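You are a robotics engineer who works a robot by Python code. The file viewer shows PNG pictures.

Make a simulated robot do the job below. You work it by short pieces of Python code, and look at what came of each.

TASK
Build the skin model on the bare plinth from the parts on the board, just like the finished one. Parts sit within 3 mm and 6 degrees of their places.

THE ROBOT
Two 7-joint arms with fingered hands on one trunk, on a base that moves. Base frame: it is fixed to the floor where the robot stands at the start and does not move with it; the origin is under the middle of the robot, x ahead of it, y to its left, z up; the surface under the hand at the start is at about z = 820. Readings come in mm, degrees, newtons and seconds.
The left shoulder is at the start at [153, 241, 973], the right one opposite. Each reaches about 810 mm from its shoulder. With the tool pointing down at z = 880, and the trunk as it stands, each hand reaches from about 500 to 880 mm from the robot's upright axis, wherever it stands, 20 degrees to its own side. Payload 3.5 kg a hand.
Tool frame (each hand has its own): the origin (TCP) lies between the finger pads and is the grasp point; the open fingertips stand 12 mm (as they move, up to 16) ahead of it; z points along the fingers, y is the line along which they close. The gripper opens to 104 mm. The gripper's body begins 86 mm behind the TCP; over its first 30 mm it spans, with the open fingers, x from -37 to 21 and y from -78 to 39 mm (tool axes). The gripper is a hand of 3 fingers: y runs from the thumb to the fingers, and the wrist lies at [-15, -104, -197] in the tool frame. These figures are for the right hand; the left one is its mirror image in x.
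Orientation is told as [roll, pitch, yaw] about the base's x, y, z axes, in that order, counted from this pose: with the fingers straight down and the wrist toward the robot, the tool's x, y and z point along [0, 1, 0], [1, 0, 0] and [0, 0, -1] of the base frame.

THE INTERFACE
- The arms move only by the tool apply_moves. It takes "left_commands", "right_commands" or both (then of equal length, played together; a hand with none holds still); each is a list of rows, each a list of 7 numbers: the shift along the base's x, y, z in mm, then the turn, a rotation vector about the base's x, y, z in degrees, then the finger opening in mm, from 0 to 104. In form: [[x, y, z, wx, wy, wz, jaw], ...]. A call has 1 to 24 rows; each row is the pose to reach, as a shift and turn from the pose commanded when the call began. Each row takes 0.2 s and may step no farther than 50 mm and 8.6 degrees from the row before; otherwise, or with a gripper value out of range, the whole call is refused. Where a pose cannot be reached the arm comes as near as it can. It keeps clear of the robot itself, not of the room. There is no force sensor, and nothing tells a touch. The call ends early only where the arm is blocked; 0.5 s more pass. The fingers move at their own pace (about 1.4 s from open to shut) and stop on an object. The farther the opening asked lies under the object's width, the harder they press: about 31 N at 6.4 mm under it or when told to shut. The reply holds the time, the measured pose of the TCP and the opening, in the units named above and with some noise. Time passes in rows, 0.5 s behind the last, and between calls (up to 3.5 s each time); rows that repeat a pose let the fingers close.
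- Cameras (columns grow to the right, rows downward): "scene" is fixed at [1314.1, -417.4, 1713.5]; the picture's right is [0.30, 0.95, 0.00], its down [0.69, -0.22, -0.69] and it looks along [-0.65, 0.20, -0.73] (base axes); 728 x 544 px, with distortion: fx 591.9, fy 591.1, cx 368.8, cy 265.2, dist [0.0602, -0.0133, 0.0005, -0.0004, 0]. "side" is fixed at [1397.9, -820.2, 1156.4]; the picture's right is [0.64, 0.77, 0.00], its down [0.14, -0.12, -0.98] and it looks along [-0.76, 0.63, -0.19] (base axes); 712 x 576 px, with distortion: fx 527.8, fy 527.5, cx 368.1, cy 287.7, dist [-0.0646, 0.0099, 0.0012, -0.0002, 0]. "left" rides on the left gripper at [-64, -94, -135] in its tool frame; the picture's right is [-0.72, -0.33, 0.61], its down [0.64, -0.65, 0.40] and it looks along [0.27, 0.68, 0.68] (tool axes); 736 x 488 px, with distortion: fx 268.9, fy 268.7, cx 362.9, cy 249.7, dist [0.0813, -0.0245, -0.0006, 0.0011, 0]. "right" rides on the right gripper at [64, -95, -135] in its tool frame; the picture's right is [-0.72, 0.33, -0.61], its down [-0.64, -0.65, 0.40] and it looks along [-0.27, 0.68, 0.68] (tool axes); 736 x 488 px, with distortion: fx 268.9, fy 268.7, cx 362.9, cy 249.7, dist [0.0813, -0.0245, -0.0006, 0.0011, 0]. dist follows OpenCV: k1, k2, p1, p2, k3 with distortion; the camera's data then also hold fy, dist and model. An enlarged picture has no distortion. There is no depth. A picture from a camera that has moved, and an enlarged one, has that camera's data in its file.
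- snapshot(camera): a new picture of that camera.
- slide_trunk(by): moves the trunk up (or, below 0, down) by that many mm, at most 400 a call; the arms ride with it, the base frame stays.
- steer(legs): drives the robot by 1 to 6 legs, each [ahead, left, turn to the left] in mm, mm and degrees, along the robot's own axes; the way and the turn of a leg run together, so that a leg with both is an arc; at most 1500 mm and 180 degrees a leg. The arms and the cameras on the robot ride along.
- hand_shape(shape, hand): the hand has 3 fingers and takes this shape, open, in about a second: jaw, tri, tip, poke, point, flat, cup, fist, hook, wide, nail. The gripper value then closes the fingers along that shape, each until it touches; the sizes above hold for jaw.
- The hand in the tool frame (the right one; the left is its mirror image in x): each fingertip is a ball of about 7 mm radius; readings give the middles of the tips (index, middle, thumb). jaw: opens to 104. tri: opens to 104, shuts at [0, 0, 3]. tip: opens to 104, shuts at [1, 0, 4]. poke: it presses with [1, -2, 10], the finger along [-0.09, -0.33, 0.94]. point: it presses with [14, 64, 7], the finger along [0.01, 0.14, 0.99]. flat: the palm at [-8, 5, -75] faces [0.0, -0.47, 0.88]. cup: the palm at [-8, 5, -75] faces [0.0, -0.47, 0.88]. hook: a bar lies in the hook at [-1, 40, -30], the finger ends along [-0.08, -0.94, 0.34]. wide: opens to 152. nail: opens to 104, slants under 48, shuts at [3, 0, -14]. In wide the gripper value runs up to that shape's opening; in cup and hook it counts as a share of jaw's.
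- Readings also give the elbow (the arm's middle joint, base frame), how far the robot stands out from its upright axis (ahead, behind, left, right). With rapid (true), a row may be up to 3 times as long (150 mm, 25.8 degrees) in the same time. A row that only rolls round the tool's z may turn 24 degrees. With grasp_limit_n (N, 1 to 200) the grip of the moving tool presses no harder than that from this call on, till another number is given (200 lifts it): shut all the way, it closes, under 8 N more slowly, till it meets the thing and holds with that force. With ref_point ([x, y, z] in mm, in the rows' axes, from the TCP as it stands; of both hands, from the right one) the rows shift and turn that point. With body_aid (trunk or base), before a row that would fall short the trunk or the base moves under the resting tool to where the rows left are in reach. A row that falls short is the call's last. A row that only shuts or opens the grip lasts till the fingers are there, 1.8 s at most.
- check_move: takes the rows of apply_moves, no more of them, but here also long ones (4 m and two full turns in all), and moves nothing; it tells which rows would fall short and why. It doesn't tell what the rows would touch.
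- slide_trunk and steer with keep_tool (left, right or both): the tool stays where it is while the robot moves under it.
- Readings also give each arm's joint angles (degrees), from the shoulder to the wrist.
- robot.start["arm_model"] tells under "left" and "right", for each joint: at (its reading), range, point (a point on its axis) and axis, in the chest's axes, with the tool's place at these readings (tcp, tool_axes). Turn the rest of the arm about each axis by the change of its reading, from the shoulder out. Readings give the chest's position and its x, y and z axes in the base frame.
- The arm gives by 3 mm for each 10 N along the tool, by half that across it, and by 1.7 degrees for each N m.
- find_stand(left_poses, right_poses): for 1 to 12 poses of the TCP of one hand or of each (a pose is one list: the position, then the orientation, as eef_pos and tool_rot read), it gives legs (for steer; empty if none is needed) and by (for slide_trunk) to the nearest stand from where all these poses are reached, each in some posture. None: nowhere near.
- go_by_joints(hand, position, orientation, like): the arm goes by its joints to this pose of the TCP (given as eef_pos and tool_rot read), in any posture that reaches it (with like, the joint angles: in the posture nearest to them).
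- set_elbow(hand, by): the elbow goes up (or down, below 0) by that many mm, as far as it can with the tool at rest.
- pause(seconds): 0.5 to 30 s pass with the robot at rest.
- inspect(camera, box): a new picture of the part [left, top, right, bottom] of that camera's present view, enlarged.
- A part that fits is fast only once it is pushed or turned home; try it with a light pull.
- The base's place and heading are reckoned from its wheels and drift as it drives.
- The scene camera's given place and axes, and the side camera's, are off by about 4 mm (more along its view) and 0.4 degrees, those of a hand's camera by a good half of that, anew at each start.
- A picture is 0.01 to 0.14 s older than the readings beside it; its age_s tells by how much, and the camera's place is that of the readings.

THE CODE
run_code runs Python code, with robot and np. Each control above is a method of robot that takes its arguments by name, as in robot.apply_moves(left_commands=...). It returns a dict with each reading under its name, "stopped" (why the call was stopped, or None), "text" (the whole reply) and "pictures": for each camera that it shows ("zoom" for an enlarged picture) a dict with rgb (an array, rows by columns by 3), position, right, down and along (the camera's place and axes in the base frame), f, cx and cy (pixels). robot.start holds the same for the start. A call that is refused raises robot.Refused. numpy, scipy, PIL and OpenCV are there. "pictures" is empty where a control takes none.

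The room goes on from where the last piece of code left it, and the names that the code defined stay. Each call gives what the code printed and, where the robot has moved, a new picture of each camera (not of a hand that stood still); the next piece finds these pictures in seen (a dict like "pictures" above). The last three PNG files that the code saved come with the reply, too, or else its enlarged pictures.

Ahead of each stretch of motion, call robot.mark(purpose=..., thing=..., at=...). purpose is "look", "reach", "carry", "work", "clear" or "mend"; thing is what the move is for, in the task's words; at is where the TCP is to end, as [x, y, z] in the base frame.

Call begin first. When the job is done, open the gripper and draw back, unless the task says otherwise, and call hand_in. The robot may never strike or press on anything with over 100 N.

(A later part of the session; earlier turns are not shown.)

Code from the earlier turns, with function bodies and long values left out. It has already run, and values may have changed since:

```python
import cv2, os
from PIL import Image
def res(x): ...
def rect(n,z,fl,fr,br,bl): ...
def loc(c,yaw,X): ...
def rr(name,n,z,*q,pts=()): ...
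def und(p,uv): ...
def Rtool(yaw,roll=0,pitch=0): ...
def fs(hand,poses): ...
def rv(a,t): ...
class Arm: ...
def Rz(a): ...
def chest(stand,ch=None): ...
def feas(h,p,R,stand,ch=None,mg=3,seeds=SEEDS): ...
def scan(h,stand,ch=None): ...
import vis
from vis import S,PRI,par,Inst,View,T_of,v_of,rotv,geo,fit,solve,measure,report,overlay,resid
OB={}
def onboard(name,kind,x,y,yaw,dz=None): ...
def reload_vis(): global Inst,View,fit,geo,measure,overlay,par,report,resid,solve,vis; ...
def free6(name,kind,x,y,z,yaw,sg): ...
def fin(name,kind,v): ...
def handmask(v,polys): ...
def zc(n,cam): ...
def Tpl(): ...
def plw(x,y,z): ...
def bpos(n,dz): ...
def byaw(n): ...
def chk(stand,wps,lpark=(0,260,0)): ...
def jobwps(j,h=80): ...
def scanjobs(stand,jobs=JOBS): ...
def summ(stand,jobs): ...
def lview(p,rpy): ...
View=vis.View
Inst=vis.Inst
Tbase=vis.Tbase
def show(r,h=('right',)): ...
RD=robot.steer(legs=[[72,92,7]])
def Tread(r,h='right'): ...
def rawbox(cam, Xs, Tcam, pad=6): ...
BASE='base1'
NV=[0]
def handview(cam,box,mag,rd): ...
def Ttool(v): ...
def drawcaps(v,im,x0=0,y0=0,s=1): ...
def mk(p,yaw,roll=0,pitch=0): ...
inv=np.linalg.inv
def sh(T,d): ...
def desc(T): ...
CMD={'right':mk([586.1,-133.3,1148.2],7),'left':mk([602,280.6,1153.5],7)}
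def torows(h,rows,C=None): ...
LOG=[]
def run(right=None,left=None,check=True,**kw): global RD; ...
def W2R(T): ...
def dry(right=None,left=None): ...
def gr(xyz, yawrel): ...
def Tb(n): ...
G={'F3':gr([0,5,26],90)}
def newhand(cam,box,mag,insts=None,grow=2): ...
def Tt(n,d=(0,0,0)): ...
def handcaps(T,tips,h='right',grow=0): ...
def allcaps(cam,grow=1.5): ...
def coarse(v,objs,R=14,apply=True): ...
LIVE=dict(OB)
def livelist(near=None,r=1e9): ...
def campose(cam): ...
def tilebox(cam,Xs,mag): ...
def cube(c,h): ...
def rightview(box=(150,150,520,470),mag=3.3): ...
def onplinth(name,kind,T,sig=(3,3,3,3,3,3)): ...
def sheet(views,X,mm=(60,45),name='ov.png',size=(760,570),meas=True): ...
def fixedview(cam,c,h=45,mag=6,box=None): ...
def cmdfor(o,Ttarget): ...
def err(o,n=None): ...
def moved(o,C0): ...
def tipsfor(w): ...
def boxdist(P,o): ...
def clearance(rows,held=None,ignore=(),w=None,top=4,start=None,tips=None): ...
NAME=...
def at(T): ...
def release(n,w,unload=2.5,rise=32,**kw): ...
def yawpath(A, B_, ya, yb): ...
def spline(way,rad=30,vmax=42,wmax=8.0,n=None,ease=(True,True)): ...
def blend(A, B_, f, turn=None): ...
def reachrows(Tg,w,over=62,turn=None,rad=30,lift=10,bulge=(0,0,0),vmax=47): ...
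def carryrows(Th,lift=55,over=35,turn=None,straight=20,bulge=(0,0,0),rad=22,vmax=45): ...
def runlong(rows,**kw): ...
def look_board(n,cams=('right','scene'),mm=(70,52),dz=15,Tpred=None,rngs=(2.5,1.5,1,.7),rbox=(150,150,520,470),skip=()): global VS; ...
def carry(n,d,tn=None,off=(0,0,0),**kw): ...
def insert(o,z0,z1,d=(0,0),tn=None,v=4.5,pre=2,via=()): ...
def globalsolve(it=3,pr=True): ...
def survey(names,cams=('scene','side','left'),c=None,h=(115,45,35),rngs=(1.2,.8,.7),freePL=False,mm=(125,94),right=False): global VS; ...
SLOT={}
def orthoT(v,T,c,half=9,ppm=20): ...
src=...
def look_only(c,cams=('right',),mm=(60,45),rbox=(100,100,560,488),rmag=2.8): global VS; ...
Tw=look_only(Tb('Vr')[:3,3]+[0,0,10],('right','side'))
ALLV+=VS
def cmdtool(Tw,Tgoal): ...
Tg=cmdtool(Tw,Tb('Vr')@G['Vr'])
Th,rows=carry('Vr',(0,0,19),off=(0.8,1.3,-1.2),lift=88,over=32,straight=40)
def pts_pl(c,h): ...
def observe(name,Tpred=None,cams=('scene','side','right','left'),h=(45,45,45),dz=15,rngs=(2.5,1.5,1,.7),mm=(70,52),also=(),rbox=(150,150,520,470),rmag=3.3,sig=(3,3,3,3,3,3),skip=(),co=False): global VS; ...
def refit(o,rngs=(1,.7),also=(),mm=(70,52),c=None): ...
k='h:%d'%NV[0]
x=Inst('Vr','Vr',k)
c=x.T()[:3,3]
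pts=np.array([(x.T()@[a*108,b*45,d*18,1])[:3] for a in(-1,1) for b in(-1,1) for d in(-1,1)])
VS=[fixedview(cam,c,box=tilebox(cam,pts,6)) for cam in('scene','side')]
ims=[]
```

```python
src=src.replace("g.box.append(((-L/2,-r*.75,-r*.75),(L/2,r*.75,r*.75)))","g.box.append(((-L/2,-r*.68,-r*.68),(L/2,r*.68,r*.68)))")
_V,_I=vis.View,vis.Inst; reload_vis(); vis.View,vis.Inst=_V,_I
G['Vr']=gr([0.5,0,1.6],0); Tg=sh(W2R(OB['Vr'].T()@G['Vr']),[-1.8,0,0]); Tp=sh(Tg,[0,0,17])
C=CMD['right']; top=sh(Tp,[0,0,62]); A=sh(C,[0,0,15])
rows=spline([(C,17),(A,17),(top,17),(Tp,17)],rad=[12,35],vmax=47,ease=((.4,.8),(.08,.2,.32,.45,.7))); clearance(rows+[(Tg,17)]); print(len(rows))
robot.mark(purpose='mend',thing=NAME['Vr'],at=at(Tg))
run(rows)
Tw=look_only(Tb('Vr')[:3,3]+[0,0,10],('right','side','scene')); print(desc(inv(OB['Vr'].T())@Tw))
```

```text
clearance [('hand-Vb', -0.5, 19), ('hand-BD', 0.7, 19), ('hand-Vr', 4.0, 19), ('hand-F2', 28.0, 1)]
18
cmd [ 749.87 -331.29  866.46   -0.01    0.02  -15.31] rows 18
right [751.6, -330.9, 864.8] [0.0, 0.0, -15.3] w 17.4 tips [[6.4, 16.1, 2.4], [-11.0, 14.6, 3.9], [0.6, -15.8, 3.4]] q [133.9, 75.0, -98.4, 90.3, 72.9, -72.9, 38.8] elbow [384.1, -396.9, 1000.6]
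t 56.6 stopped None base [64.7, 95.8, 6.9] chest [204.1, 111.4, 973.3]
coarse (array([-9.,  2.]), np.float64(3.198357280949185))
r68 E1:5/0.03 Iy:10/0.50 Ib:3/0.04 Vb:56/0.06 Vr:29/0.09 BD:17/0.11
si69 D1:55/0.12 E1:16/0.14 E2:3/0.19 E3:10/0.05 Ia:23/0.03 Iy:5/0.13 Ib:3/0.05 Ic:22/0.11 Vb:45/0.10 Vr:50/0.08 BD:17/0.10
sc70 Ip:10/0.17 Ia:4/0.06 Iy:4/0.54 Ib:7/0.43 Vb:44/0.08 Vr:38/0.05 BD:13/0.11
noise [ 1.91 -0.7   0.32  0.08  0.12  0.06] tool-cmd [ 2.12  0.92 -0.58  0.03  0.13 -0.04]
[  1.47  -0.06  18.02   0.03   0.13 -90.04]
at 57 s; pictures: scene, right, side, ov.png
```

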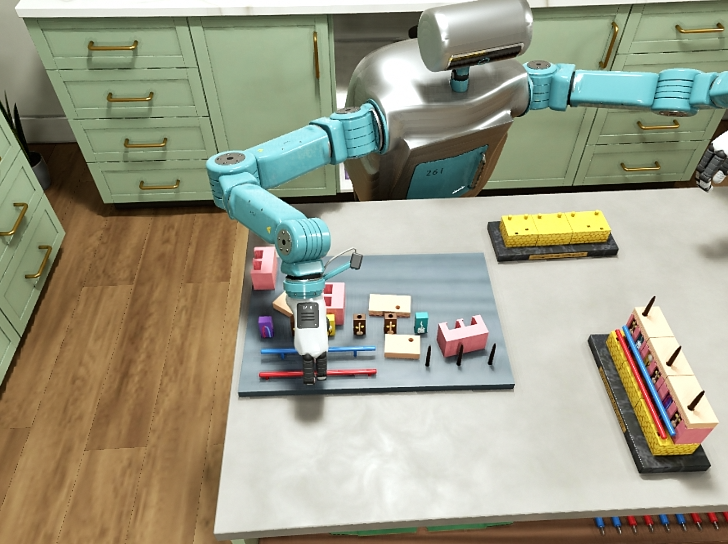

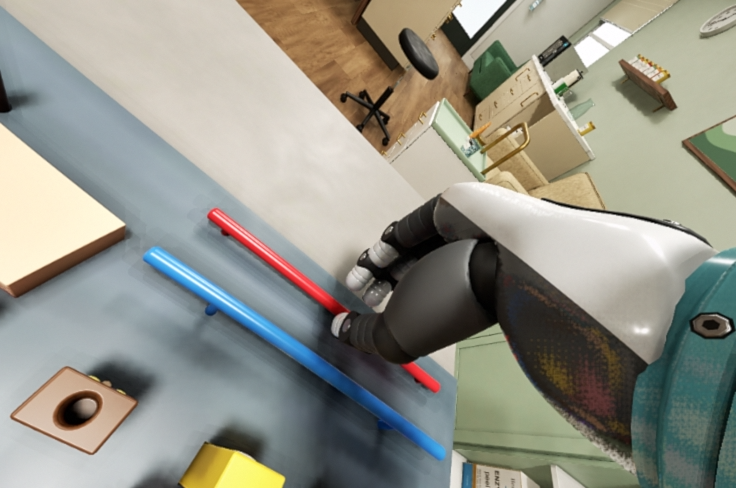

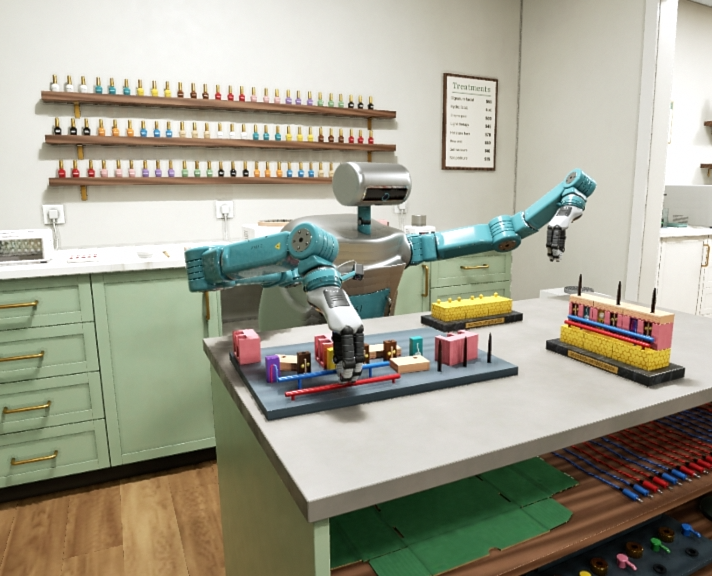

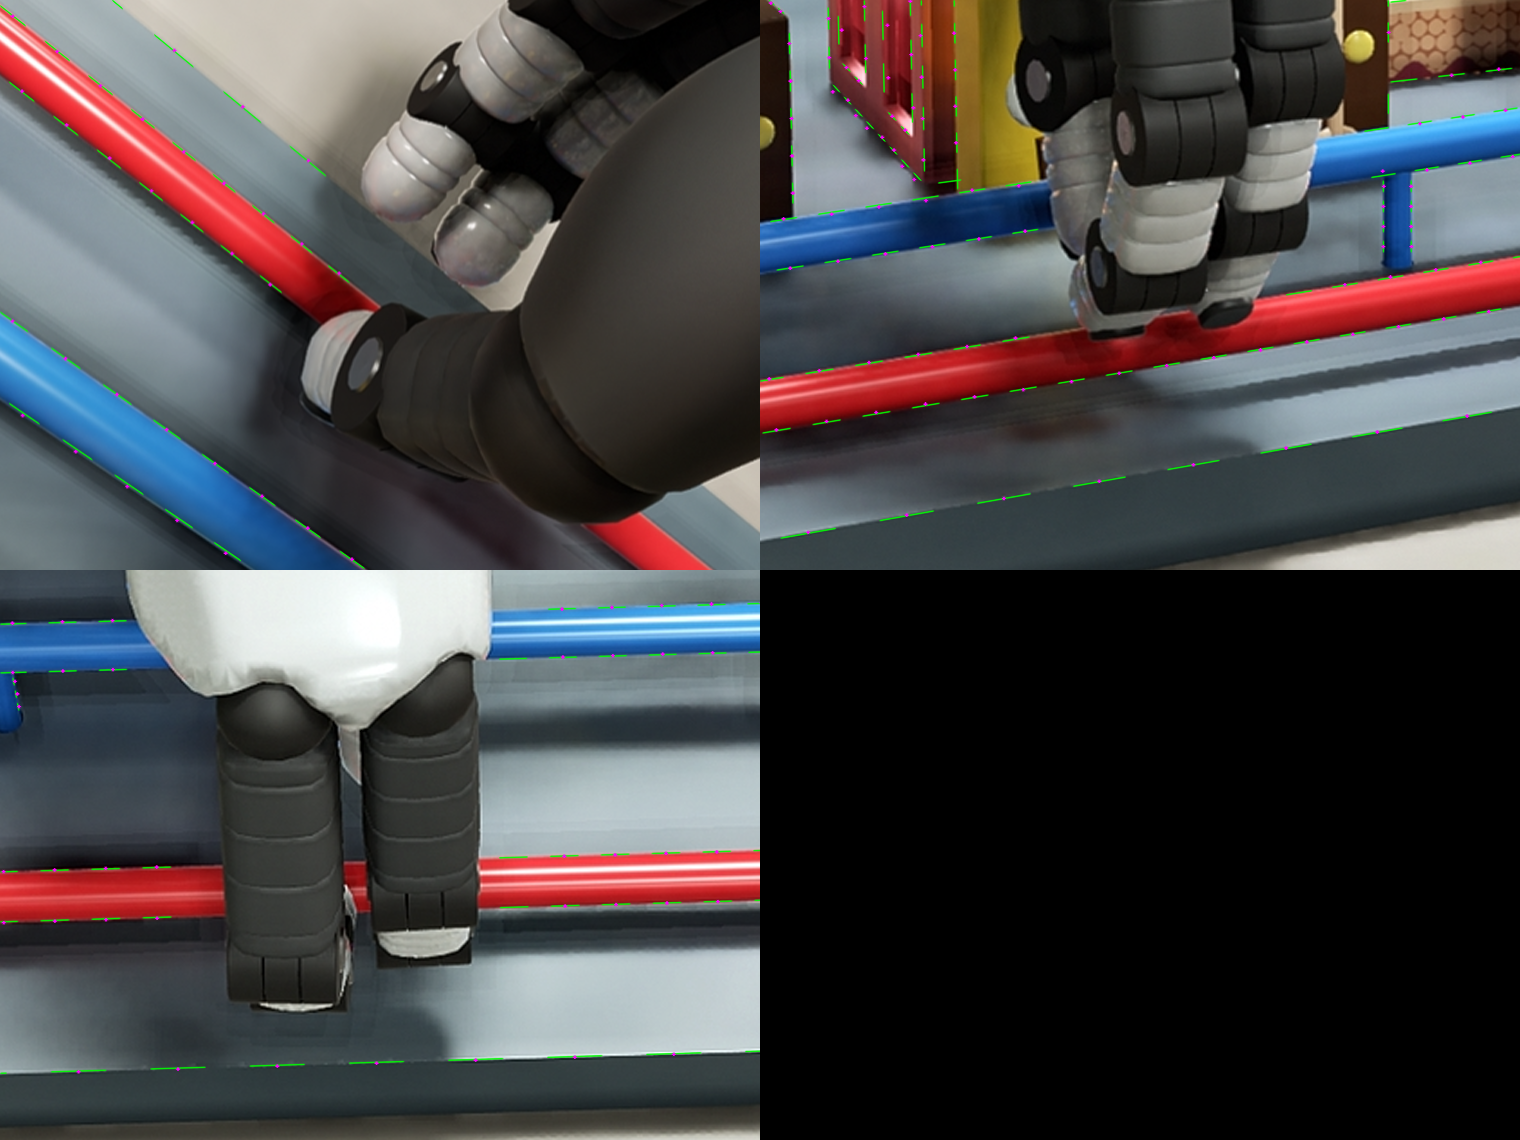

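```python
ALLV+=VS
def tipsheet(views,Tw,tips,name='ov.png',half=26,size=700):
    ims=[]
    for v in views:
        P=np.array(tips)@Tw[:3,:3].T+Tw[:3,3]; uv,z=v.proj(P); c=uv.mean(0); ppm=v.p['f']/z.mean(); s=size/(2*half*ppm); x0,y0=c-half*ppm
        im=cv2.warpAffine(v.p['rgb'],np.array([[s,0,-x0*s],[0,s,-y0*s]]),(size,size),flags=cv2.INTER_CUBIC)
        for u,zz in zip(uv,z):
            q=tuple(((u-[x0,y0])*s).astype(int).tolist()); cv2.circle(im,q,int(7*v.p['f']/zz*s),(0,255,0),1,cv2.LINE_AA); cv2.circle(im,q,3,(0,255,0),-1)
        ims.append(im)
    Image.fromarray(np.hstack(ims)).save(name)
vz=rightview((300,250,420,345),6); S[vz.loc[1]][:]=S[VS[0].loc[1]]
tipsheet([vz,VS[1]],Tw,RD['right_fingertips'])
```

```text
at 57 s; pictures: ov.png
```

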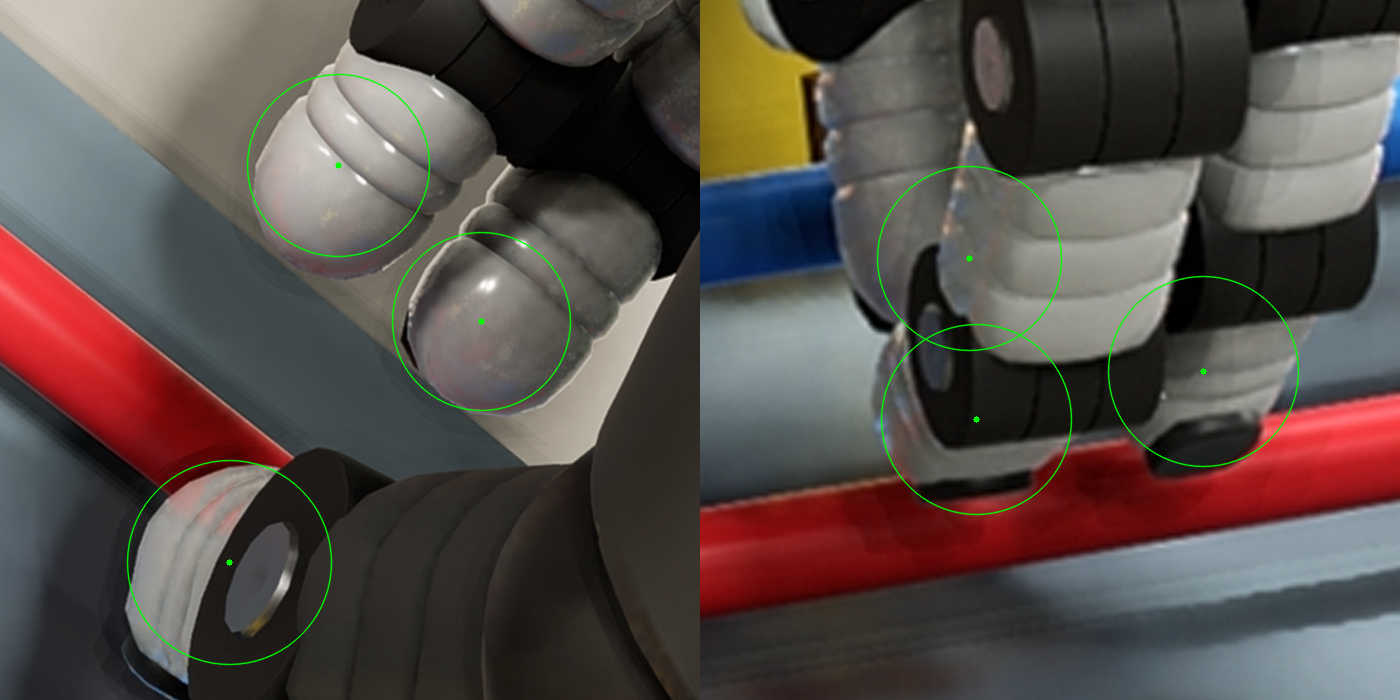

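```python
print([v.name for v in ALLV][-12:])
# views of the gripping moment were kept with the pose fitted then
import gc
old=[v for v in gc.get_objects() if isinstance(v,View) and v.name in('r57','si59','l64','r63')]
print([v.name for v in old])
for fn in sorted(os.listdir('.')): print(fn,end=' ')
```

```text
['si37', 'r38', 'l39', 'sc48', 'si49', 'l50', 'r51', 'r54', 'si55', 'r68', 'si69', 'sc70']
[]
.link .mark .new .shown __pycache__ b1.png b2.png base_side.png board_scene.png cA.png cB.png cR.png fc.png fin_scene.png fin_side.png fs.png hc.png hl.png hs.png ins.png l0.png l1.png now.json ov.png ov2.png pics pl_scene.png printed.txt r0.png r1.png r2.png s1.png s2.png s3.png sc0.png sd0.png ta.png tb.png vis.py
at 57 s; pictures: none, as the robot has not moved
```

```python
G['Vr']=gr([0.5,-0.3,1.0],0); Tg=cmdtool(Tw,OB['Vr'].T()@G['Vr'])
rows=[(sh(Tg,[0,0,12]),17),(sh(Tg,[0,0,5]),17),(sh(Tg,[0,0,1]),17),(Tg,17),(Tg,0)]
run(rows,grasp_limit_n=12)
G['Vr']=look_board('Vr',('right','scene','side'),mm=(110,82),dz=0,rbox=(100,100,560,488),rngs=(1.5,1,.7),Tpred=OB['Vr'].T())
print(v_of(inv(OB['Vr'].T())@LIVE['Vr'].T()))
vz=rightview((300,250,420,345),6); S[vz.loc[1]][:]=S[VS[0].loc[1]]
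tipsheet([vz,VS[2]],Ttool(VS[0]),RD['right_fingertips'],'ov2.png')
```

```text
cmd [ 749.84 -332.29  849.43   -0.04   -0.11  -15.27] rows 5
right [751.3, -331.0, 849.7] [0.0, 0.0, -15.3] w 3.6 tips [[5.7, 10.0, 3.8], [-10.8, 9.6, 4.6], [0.2, -10.0, 3.5]] q [132.1, 75.9, -98.8, 91.3, 72.0, -70.9, 39.7] elbow [380.6, -397.2, 993.5]
t 58.8 stopped None base [64.7, 95.8, 6.9] chest [204.2, 111.3, 973.2]
r73 E1:5/0.17 Iy:9/0.50 Ib:2/0.20 Vb:57/0.09 Vr:31/0.06 BD:16/0.13
sc74 Ip:6/0.39 Ia:3/0.12 Iy:2/0.61 Ib:4/0.64 Vb:44/0.06 Vr:38/0.03 BD:12/0.07
si75 D1:47/0.11 E1:16/0.15 E2:3/0.22 E3:10/0.06 Ia:23/0.05 Iy:5/0.15 Ib:6/0.05 Ic:22/0.11 Vb:42/0.09 Vr:44/0.07 BD:15/0.09
Vr moved [-0.01  0.05  0.06 -0.35  0.02 -0.01]
tool-cmd [ 1.51  0.57  0.7   0.11  0.26 -0.08] tool in part [ -0.15  -1.19   2.21   0.14   3.41 -90.06]
[ 0.14  1.26  0.   -3.28  0.06  0.02]
at 59 s; pictures: scene, right, side, ov.png, ov2.png
```

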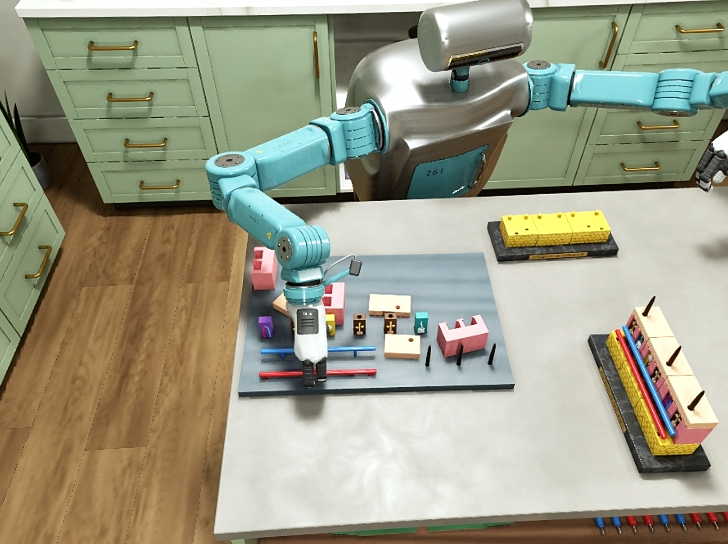

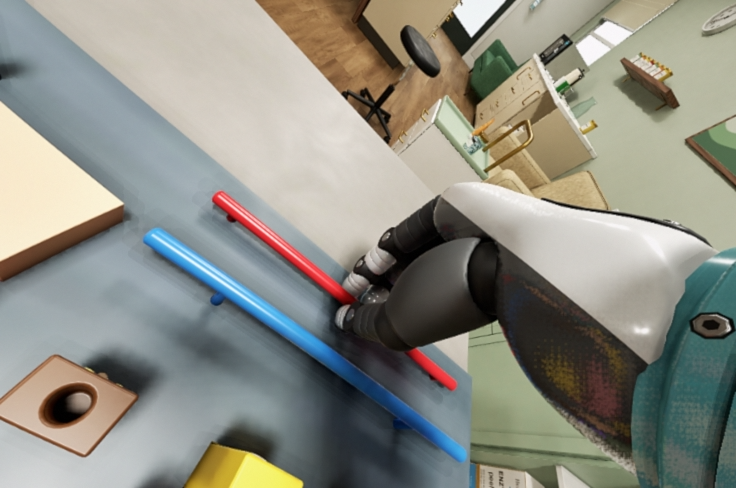

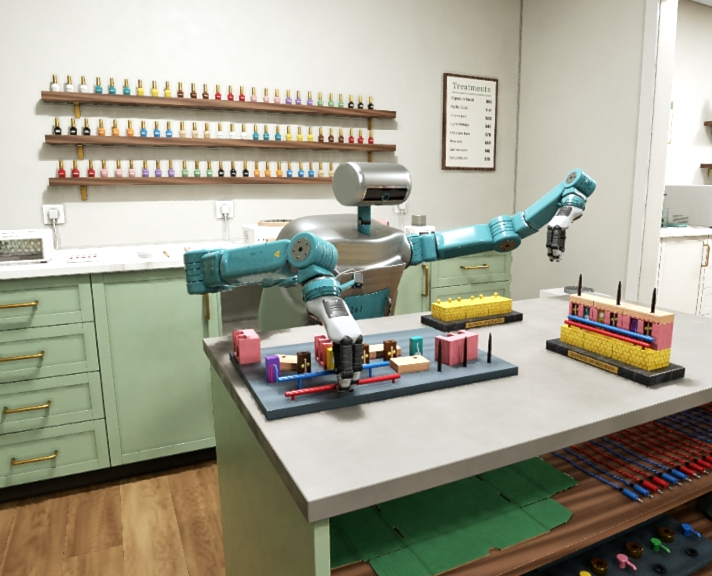

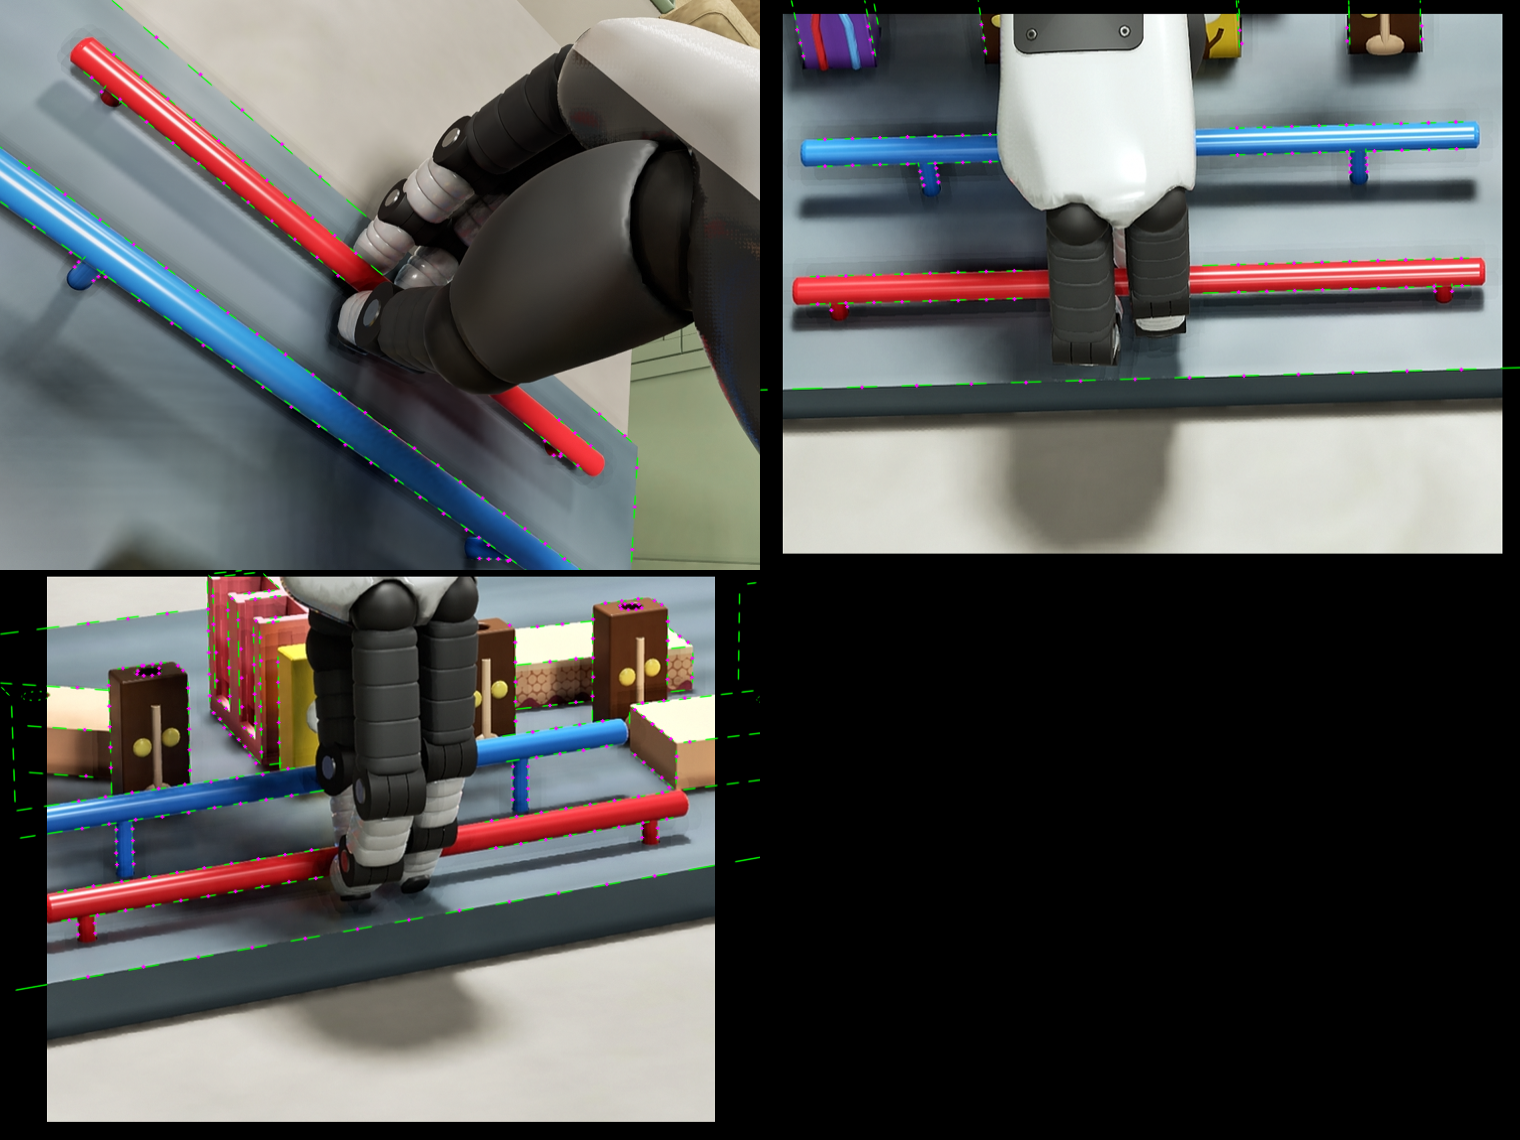

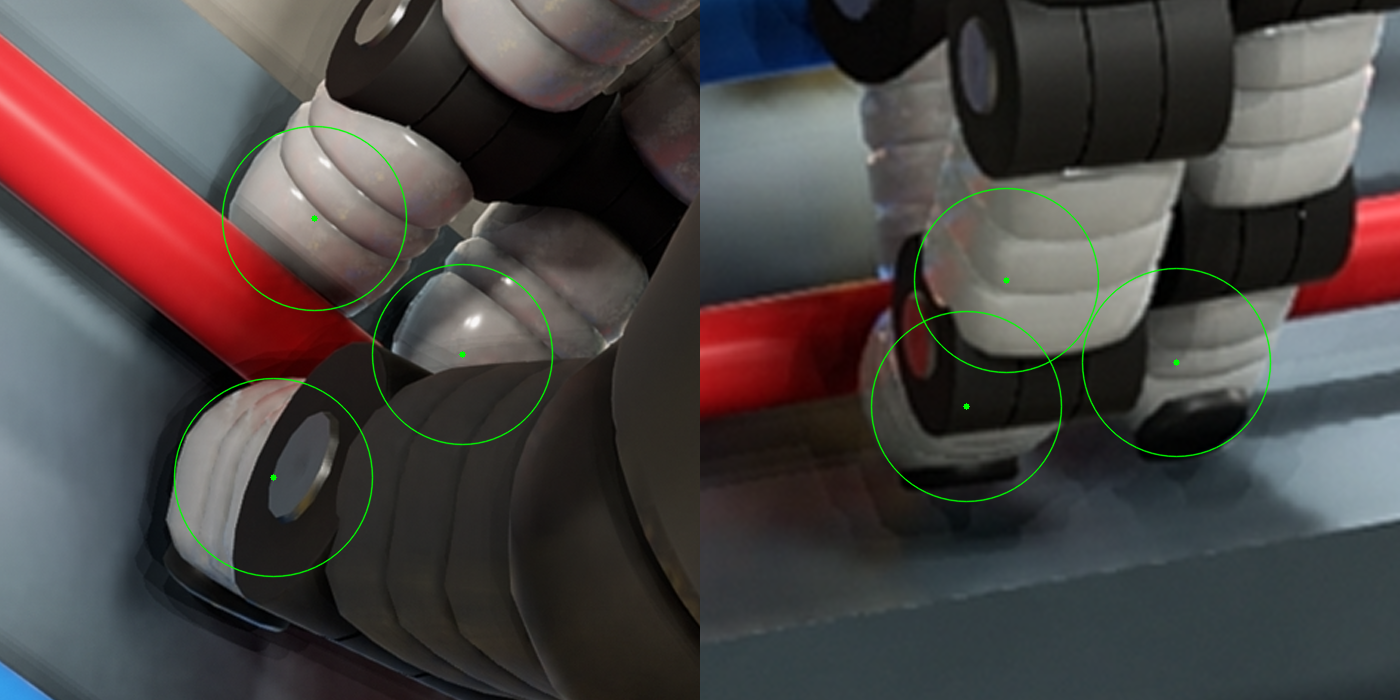

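```python
KEEP=list(VS); C0=CMD['right'].copy()
robot.mark(purpose='carry',thing=NAME['Vr'],at=at(W2R(Tt('Vr')@G['Vr'])))
run([(sh(C0,[0,0,z]),0) for z in(2,5,9,13,18,23)])
print(RD['right_grip_width'])
Tp_=moved(LIVE['Vr'],C0)
G['Vr']=look_board('Vr',('right','scene','side'),mm=(110,82),dz=0,rbox=(100,100,560,488),rngs=(2.5,1.5,1,.7),Tpred=Tp_)
```

```text
cmd [ 749.84 -332.29  872.43   -0.04   -0.11  -15.27] rows 6
right [750.9, -331.0, 871.3] [0.1, -0.1, -15.3] w 1.4 tips [[5.8, 7.0, 3.0], [-11.5, 4.9, 2.1], [0.2, -2.5, 1.6]] q [136.4, 74.9, -100.6, 90.0, 73.7, -73.0, 38.5] elbow [386.2, -393.9, 1004.3]
t 60.5 stopped None base [64.7, 95.8, 6.9] chest [203.9, 111.4, 973.7]
1.4
r78 E1:5/0.12 Iy:12/0.32 Ib:2/0.13 Vb:56/0.08 Vr:19/0.03 BD:8/0.21
sc79 D1:4/0.16 Ip:16/0.11 Ia:6/0.05 Iy:9/0.62 Ib:13/0.13 Vb:44/0.05 Vr:5/0.22 BD:13/0.12
si80 D1:57/0.11 E1:13/0.15 E2:5/0.23 E3:10/0.05 Ia:23/0.05 Iy:6/0.08 Ib:6/0.05 Ic:22/0.07 Vb:27/0.08 Vr:27/0.30 BD:20/0.06
Vr moved [ 0.78  1.08 23.15 -5.38 -0.97  0.48]
tool-cmd [ 1.35  0.71 -0.75  0.19  0.16 -0.05] tool in part [ -0.89  -3.34   0.28  -0.77   8.69 -90.6 ]
at 60 s; pictures: scene, right, side, ov.png
```

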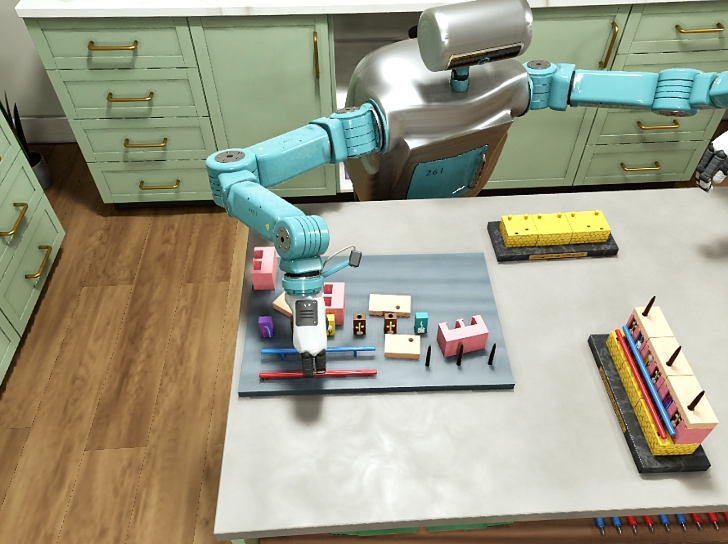

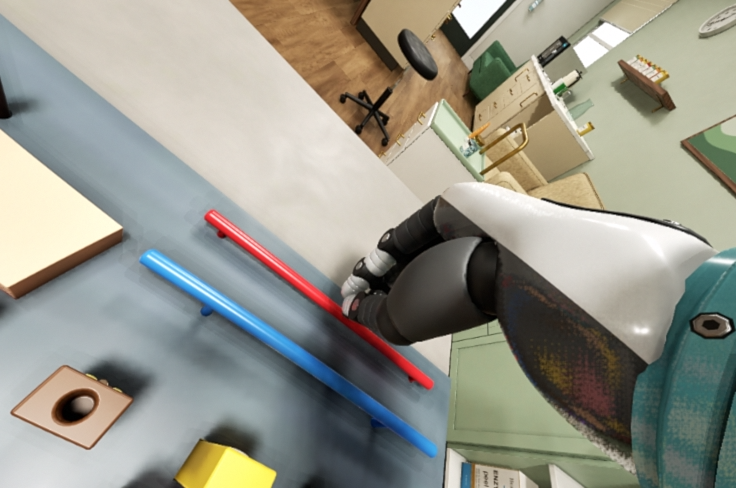

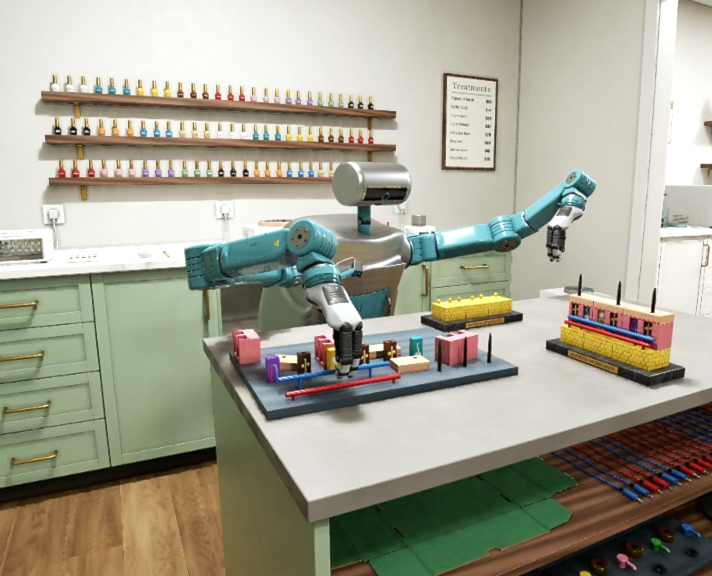

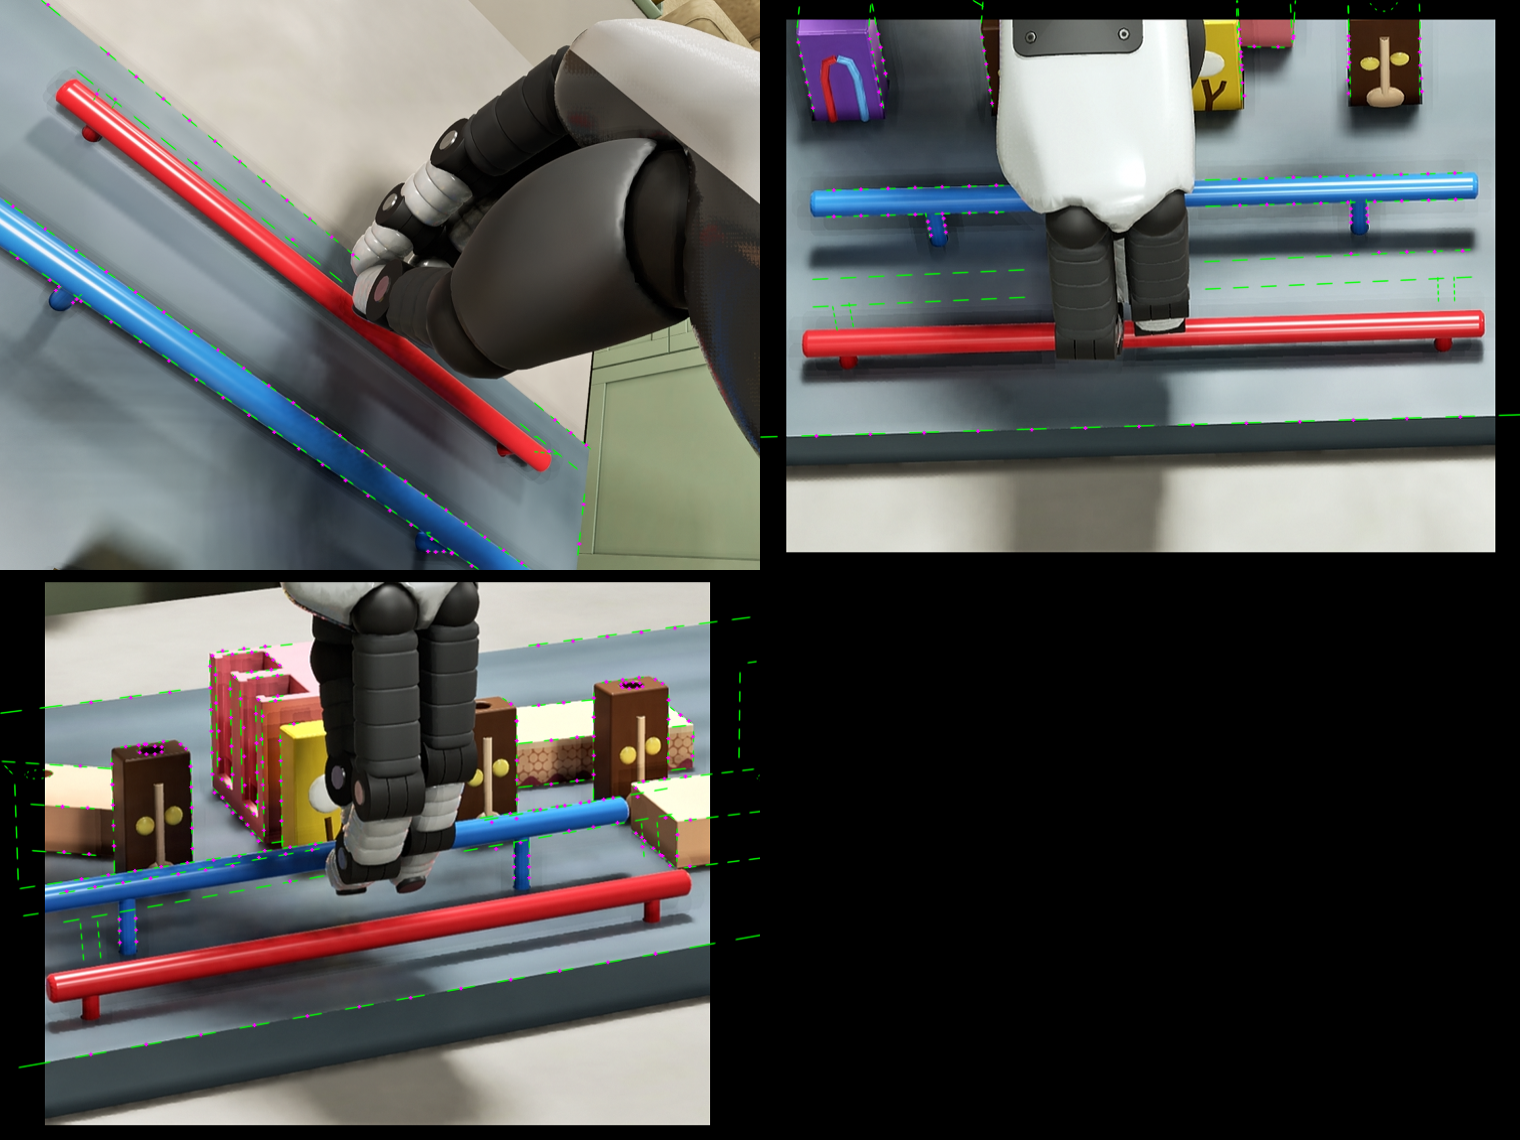

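```python
def remeasure(n,T0,sig=(3,3,3,6,2,3),rngs=(2.5,1.5,.8),ref=None):
    NV[0]+=1;k='h:%d'%NV[0]; par(k,v_of(T0),sig); x=Inst(n,LIVE[n].kind,k); x.k=k; old=LIVE[n]; LIVE[n]=x
    for v in VS:
        v.insts=[x if y is old else y for y in v.insts]; v.m.pop(old,None)
    sd=fit(VS,[k]+[v.loc[1] for v in VS],rngs); report(VS); print(n,v_of(inv((ref or OB[n]).T())@x.T()),sd[k]); return x
x=remeasure('Vr',OB['Vr'].T()); Tw=Ttool(VS[0]); print('tool',desc(inv(OB['Vr'].T())@Tw))
ALLV+=VS+KEEP
ims=[]
for X in ([88,0,-8],[-88,0,-8]):
    Xw=(x.T()@np.r_[X,1])[:3]; vz=rightview(tilebox('right',cube(Xw,8),6),6); S[vz.loc[1]][:]=S[VS[0].loc[1]]
    ims.append(overlay(vz,Xw,(110,90),3.4,None,False))
Image.fromarray(np.hstack(ims)).save('ov.png')
```

```text
r78 E1:5/0.14 Iy:12/0.32 Ib:2/0.39 Vb:56/0.09 BD:18/0.15 Vr:32/0.09
sc79 D1:4/0.18 Ip:16/0.10 Ia:6/0.05 Iy:9/0.62 Ib:13/0.13 Vb:44/0.07 BD:13/0.10 Vr:40/0.05
si80 D1:57/0.11 E1:16/0.11 E2:5/0.24 E3:10/0.07 Ia:23/0.05 Iy:6/0.09 Ib:6/0.05 Ic:22/0.07 Vb:46/0.09 BD:20/0.08 Vr:56/0.09
Vr [ 0.34 -0.02 -0.04  2.34  0.06  0.11] [0.03 0.04 0.02 0.18 0.65 0.02]
tool [  0.03   0.34  23.69   0.17   0.11 -89.98]
at 60 s; pictures: ov.png
```

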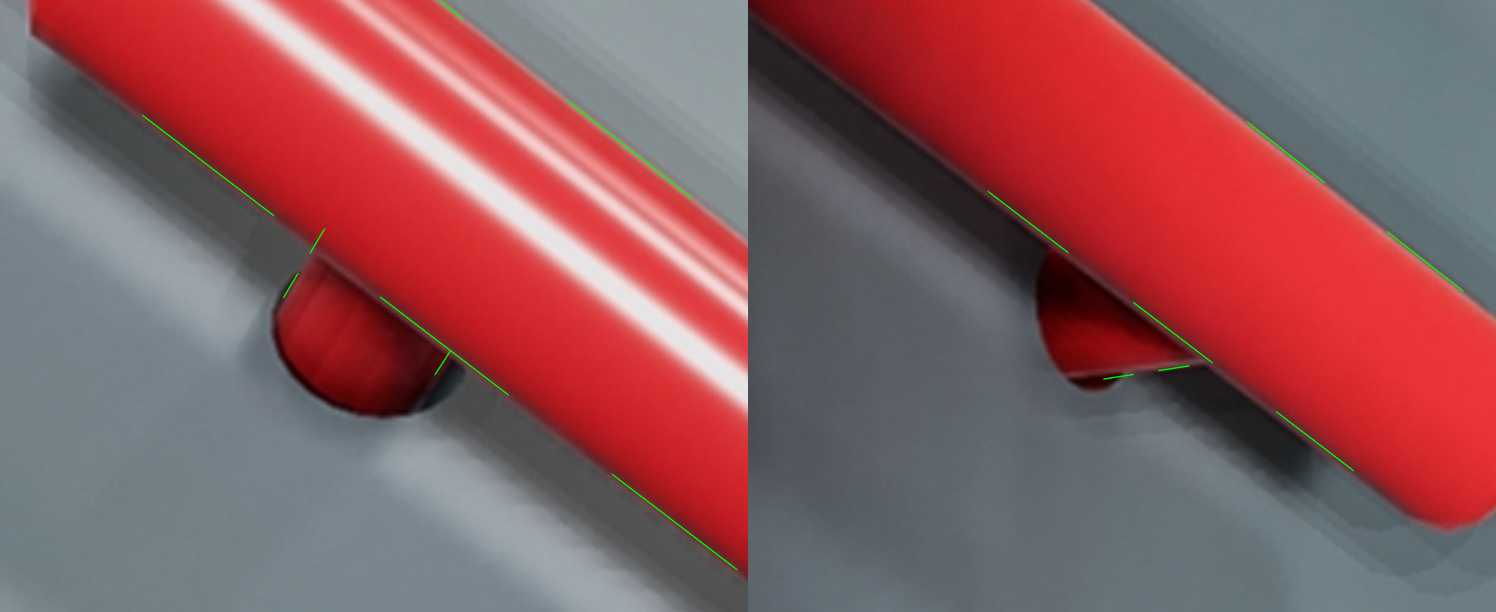

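```python
G['Vr']=gr([0.3,-0.5,1.2],0); Tg=cmdtool(Tw,OB['Vr'].T()@G['Vr'])
robot.mark(purpose='mend',thing=NAME['Vr'],at=at(Tg))
C=CMD['right']
rows=[(C,17),(sh(Tg,[0,0,15]),17),(sh(Tg,[0,0,7]),17),(sh(Tg,[0,0,2]),17),(Tg,17),(Tg,0),(Tg,0),(Tg,0),(sh(Tg,[0,0,1.5]),0),(sh(Tg,[0,0,3]),0),(sh(Tg,[0,0,4.5]),0)]
run(rows,grasp_limit_n=6)
Tp_=sh(LIVE['Vr'].T(),[0,0,2])
G['Vr']=look_board('Vr',('right','scene','side'),mm=(110,82),dz=0,rbox=(100,100,560,488),rngs=(3.5,2.5,1.5,1,.7),Tpred=Tp_)
print(v_of(inv(OB['Vr'].T())@LIVE['Vr'].T()),desc(inv(OB['Vr'].T())@Ttool(VS[0])))
```

```text
cmd [ 750.72 -332.25  854.44   -0.21   -0.23  -15.29] rows 11
right [751.9, -332.4, 855.4] [0.0, 0.0, -15.3] w 3.1 tips [[5.8, 8.5, 4.0], [-10.7, 10.4, 3.6], [0.1, -9.3, 3.0]] q [134.2, 75.5, -100.7, 90.8, 72.7, -70.9, 39.5] elbow [382.2, -396.5, 1000.3]
t 64.6 stopped None base [64.7, 95.8, 6.9] chest [203.9, 111.3, 973.7]
r85 E1:5/0.16 Iy:9/0.50 Ib:2/0.19 Vb:57/0.07 Vr:35/0.08 BD:17/0.11
sc86 Ip:7/0.23 Ia:3/0.14 Iy:3/0.53 Ib:4/0.49 Vb:43/0.07 Vr:42/0.03 BD:12/0.10
si87 D1:48/0.11 E1:14/0.12 E2:3/0.18 E3:10/0.06 Ia:23/0.04 Iy:5/0.13 Ib:6/0.05 Ic:22/0.09 Vb:41/0.10 Vr:51/0.04 BD:15/0.08
Vr moved [ 0.27  0.65  4.68 -4.52  1.38 -0.11]
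tool-cmd [ 1.31  0.71  0.63  0.3   0.39 -0.06] tool in part [ -0.33  -0.95   2.51   1.53   2.33 -90.03]
[ 0.61  0.44  4.67 -2.18  1.43  0.03] [  0.35  -0.41   7.22   0.1    0.15 -90.03]
at 65 s; pictures: scene, right, side, ov.png
```

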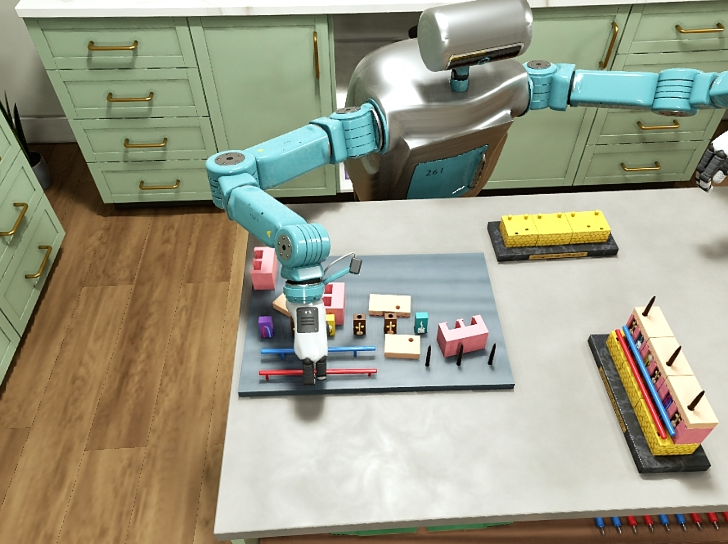

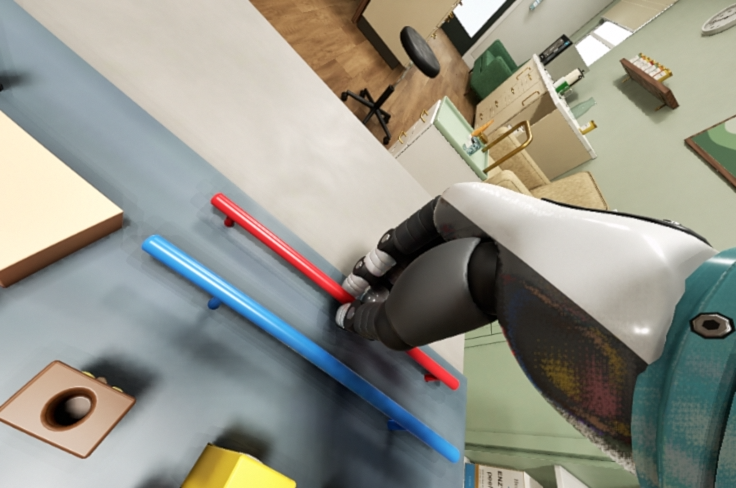

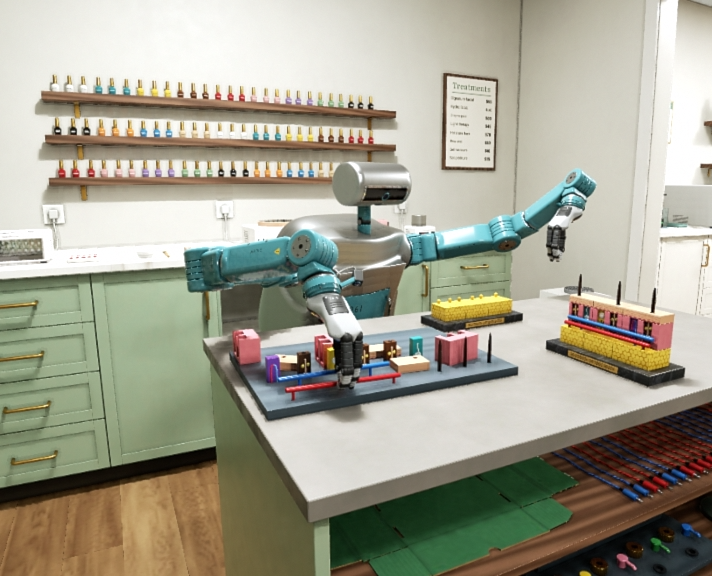

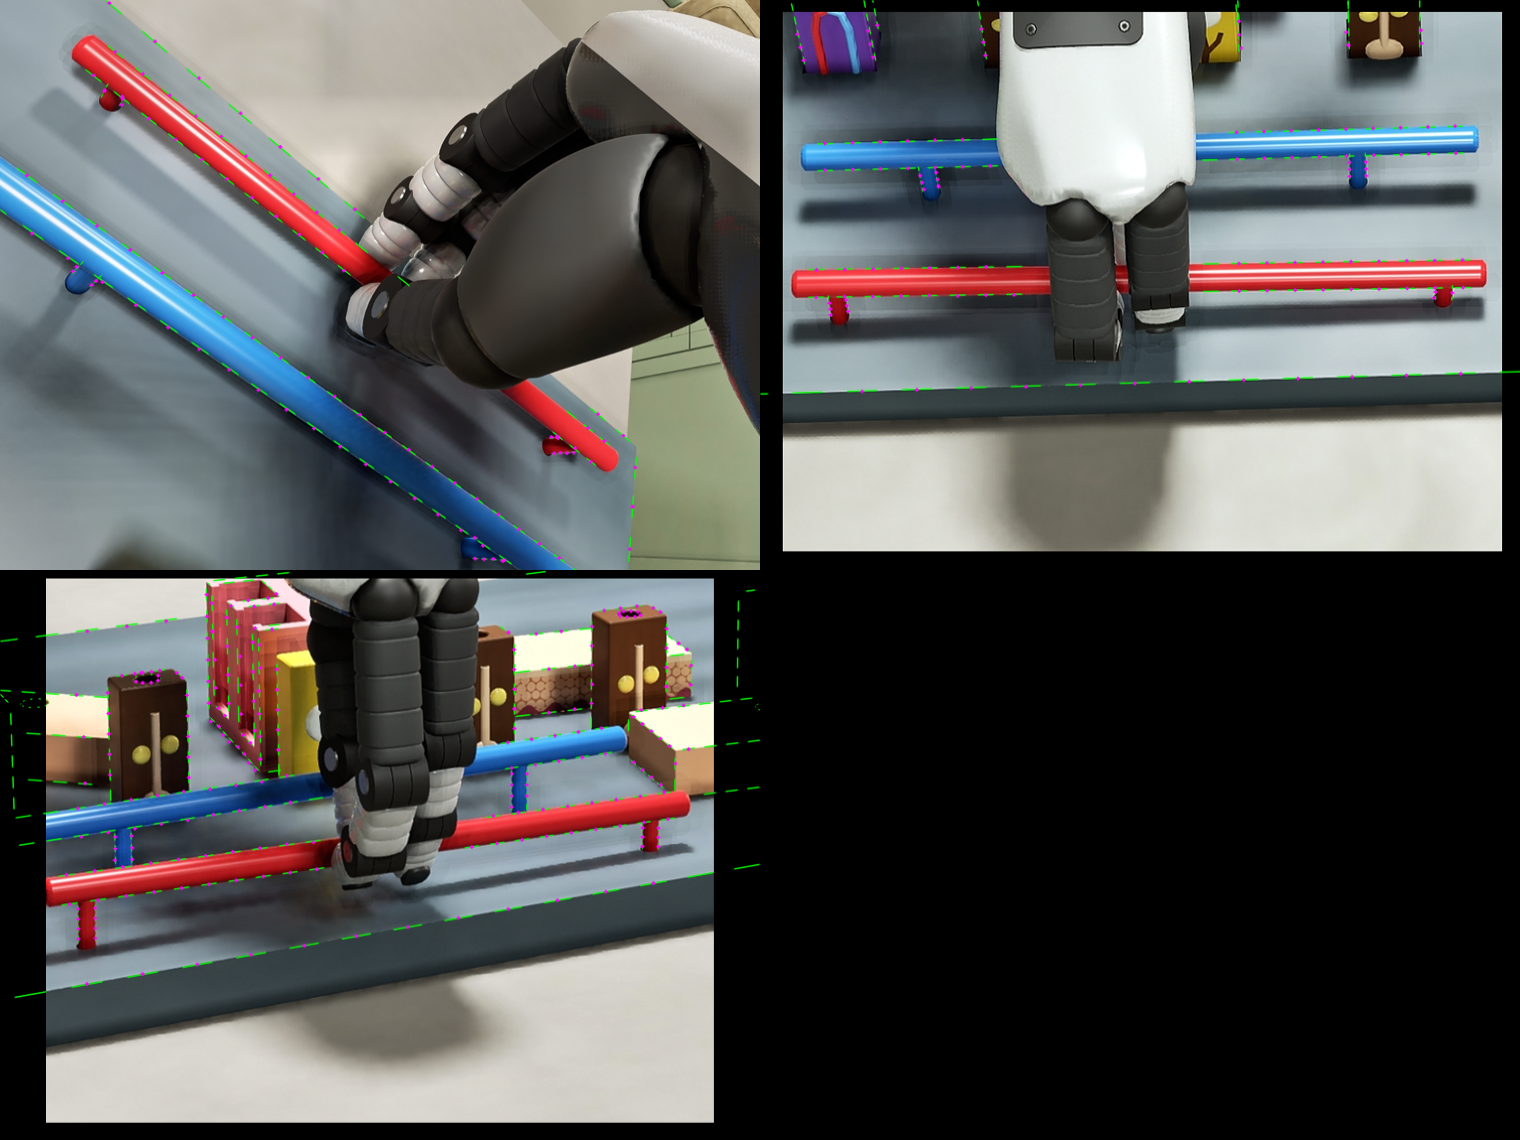

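```python
KEEP=list(VS); x=LIVE['Vr']; C0=CMD['right'].copy()
T1=cmdfor(x,OB['Vr'].T()@T_of([0,0,5.5,0,-.1,0])); T2=cmdfor(x,OB['Vr'].T()@T_of([0,0,9.5,0,-.2,0]))
robot.mark(purpose='carry',thing=NAME['Vr'],at=at(W2R(Tt('Vr')@G['Vr'])))
run([(blend(C0,T1,.5),0),(T1,0),(blend(T1,T2,.35),0),(blend(T1,T2,.7),0),(T2,0)])
G['Vr']=look_board('Vr',('right','scene','side'),mm=(110,82),dz=0,rbox=(100,100,560,488),rngs=(3.5,2.5,1.5,1,.7),Tpred=moved(x,C0))
print(v_of(inv(OB['Vr'].T())@LIVE['Vr'].T()),desc(inv(OB['Vr'].T())@Ttool(VS[0])))
```

```text
cmd [ 751.04 -333.03  859.24    1.42    1.95  -15.29] rows 5
right [752.8, -332.3, 860.1] [1.4, 1.7, -15.3] w 3.1 tips [[5.8, 8.5, 4.0], [-10.7, 10.4, 3.6], [0.1, -9.3, 3.0]] q [134.4, 74.6, -99.9, 88.0, 75.7, -72.0, 37.3] elbow [384.8, -397.5, 1000.9]
t 65.9 stopped None base [64.7, 95.8, 6.9] chest [203.9, 111.3, 973.7]
r89 E1:5/0.14 Iy:16/0.36 Ib:2/0.48 Vb:56/0.14 Vr:38/0.08 BD:17/0.20
sc90 Ip:10/0.16 Iy:4/0.55 Ib:7/0.46 Vb:43/0.09 Vr:45/0.04 BD:13/0.09
si91 D1:55/0.11 E1:11/0.06 E2:3/0.20 E3:10/0.06 Ia:23/0.04 Iy:5/0.12 Ib:6/0.05 Ic:22/0.11 Vb:38/0.11 Vr:52/0.07 BD:17/0.07
Vr moved [-0.79 -0.66  4.72  1.4  -1.16  0.1 ]
tool-cmd [ 1.14  0.48  0.69  0.09 -0.04  0.05] tool in part [ -0.55  -0.81   2.64   1.79   2.68 -90.05]
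[-0.05 -0.04  9.42 -0.78  0.27  0.14] [ -0.59  -0.82  12.07   1.52   1.9  -89.92]
at 66 s; pictures: scene, right, side, ov.png
```

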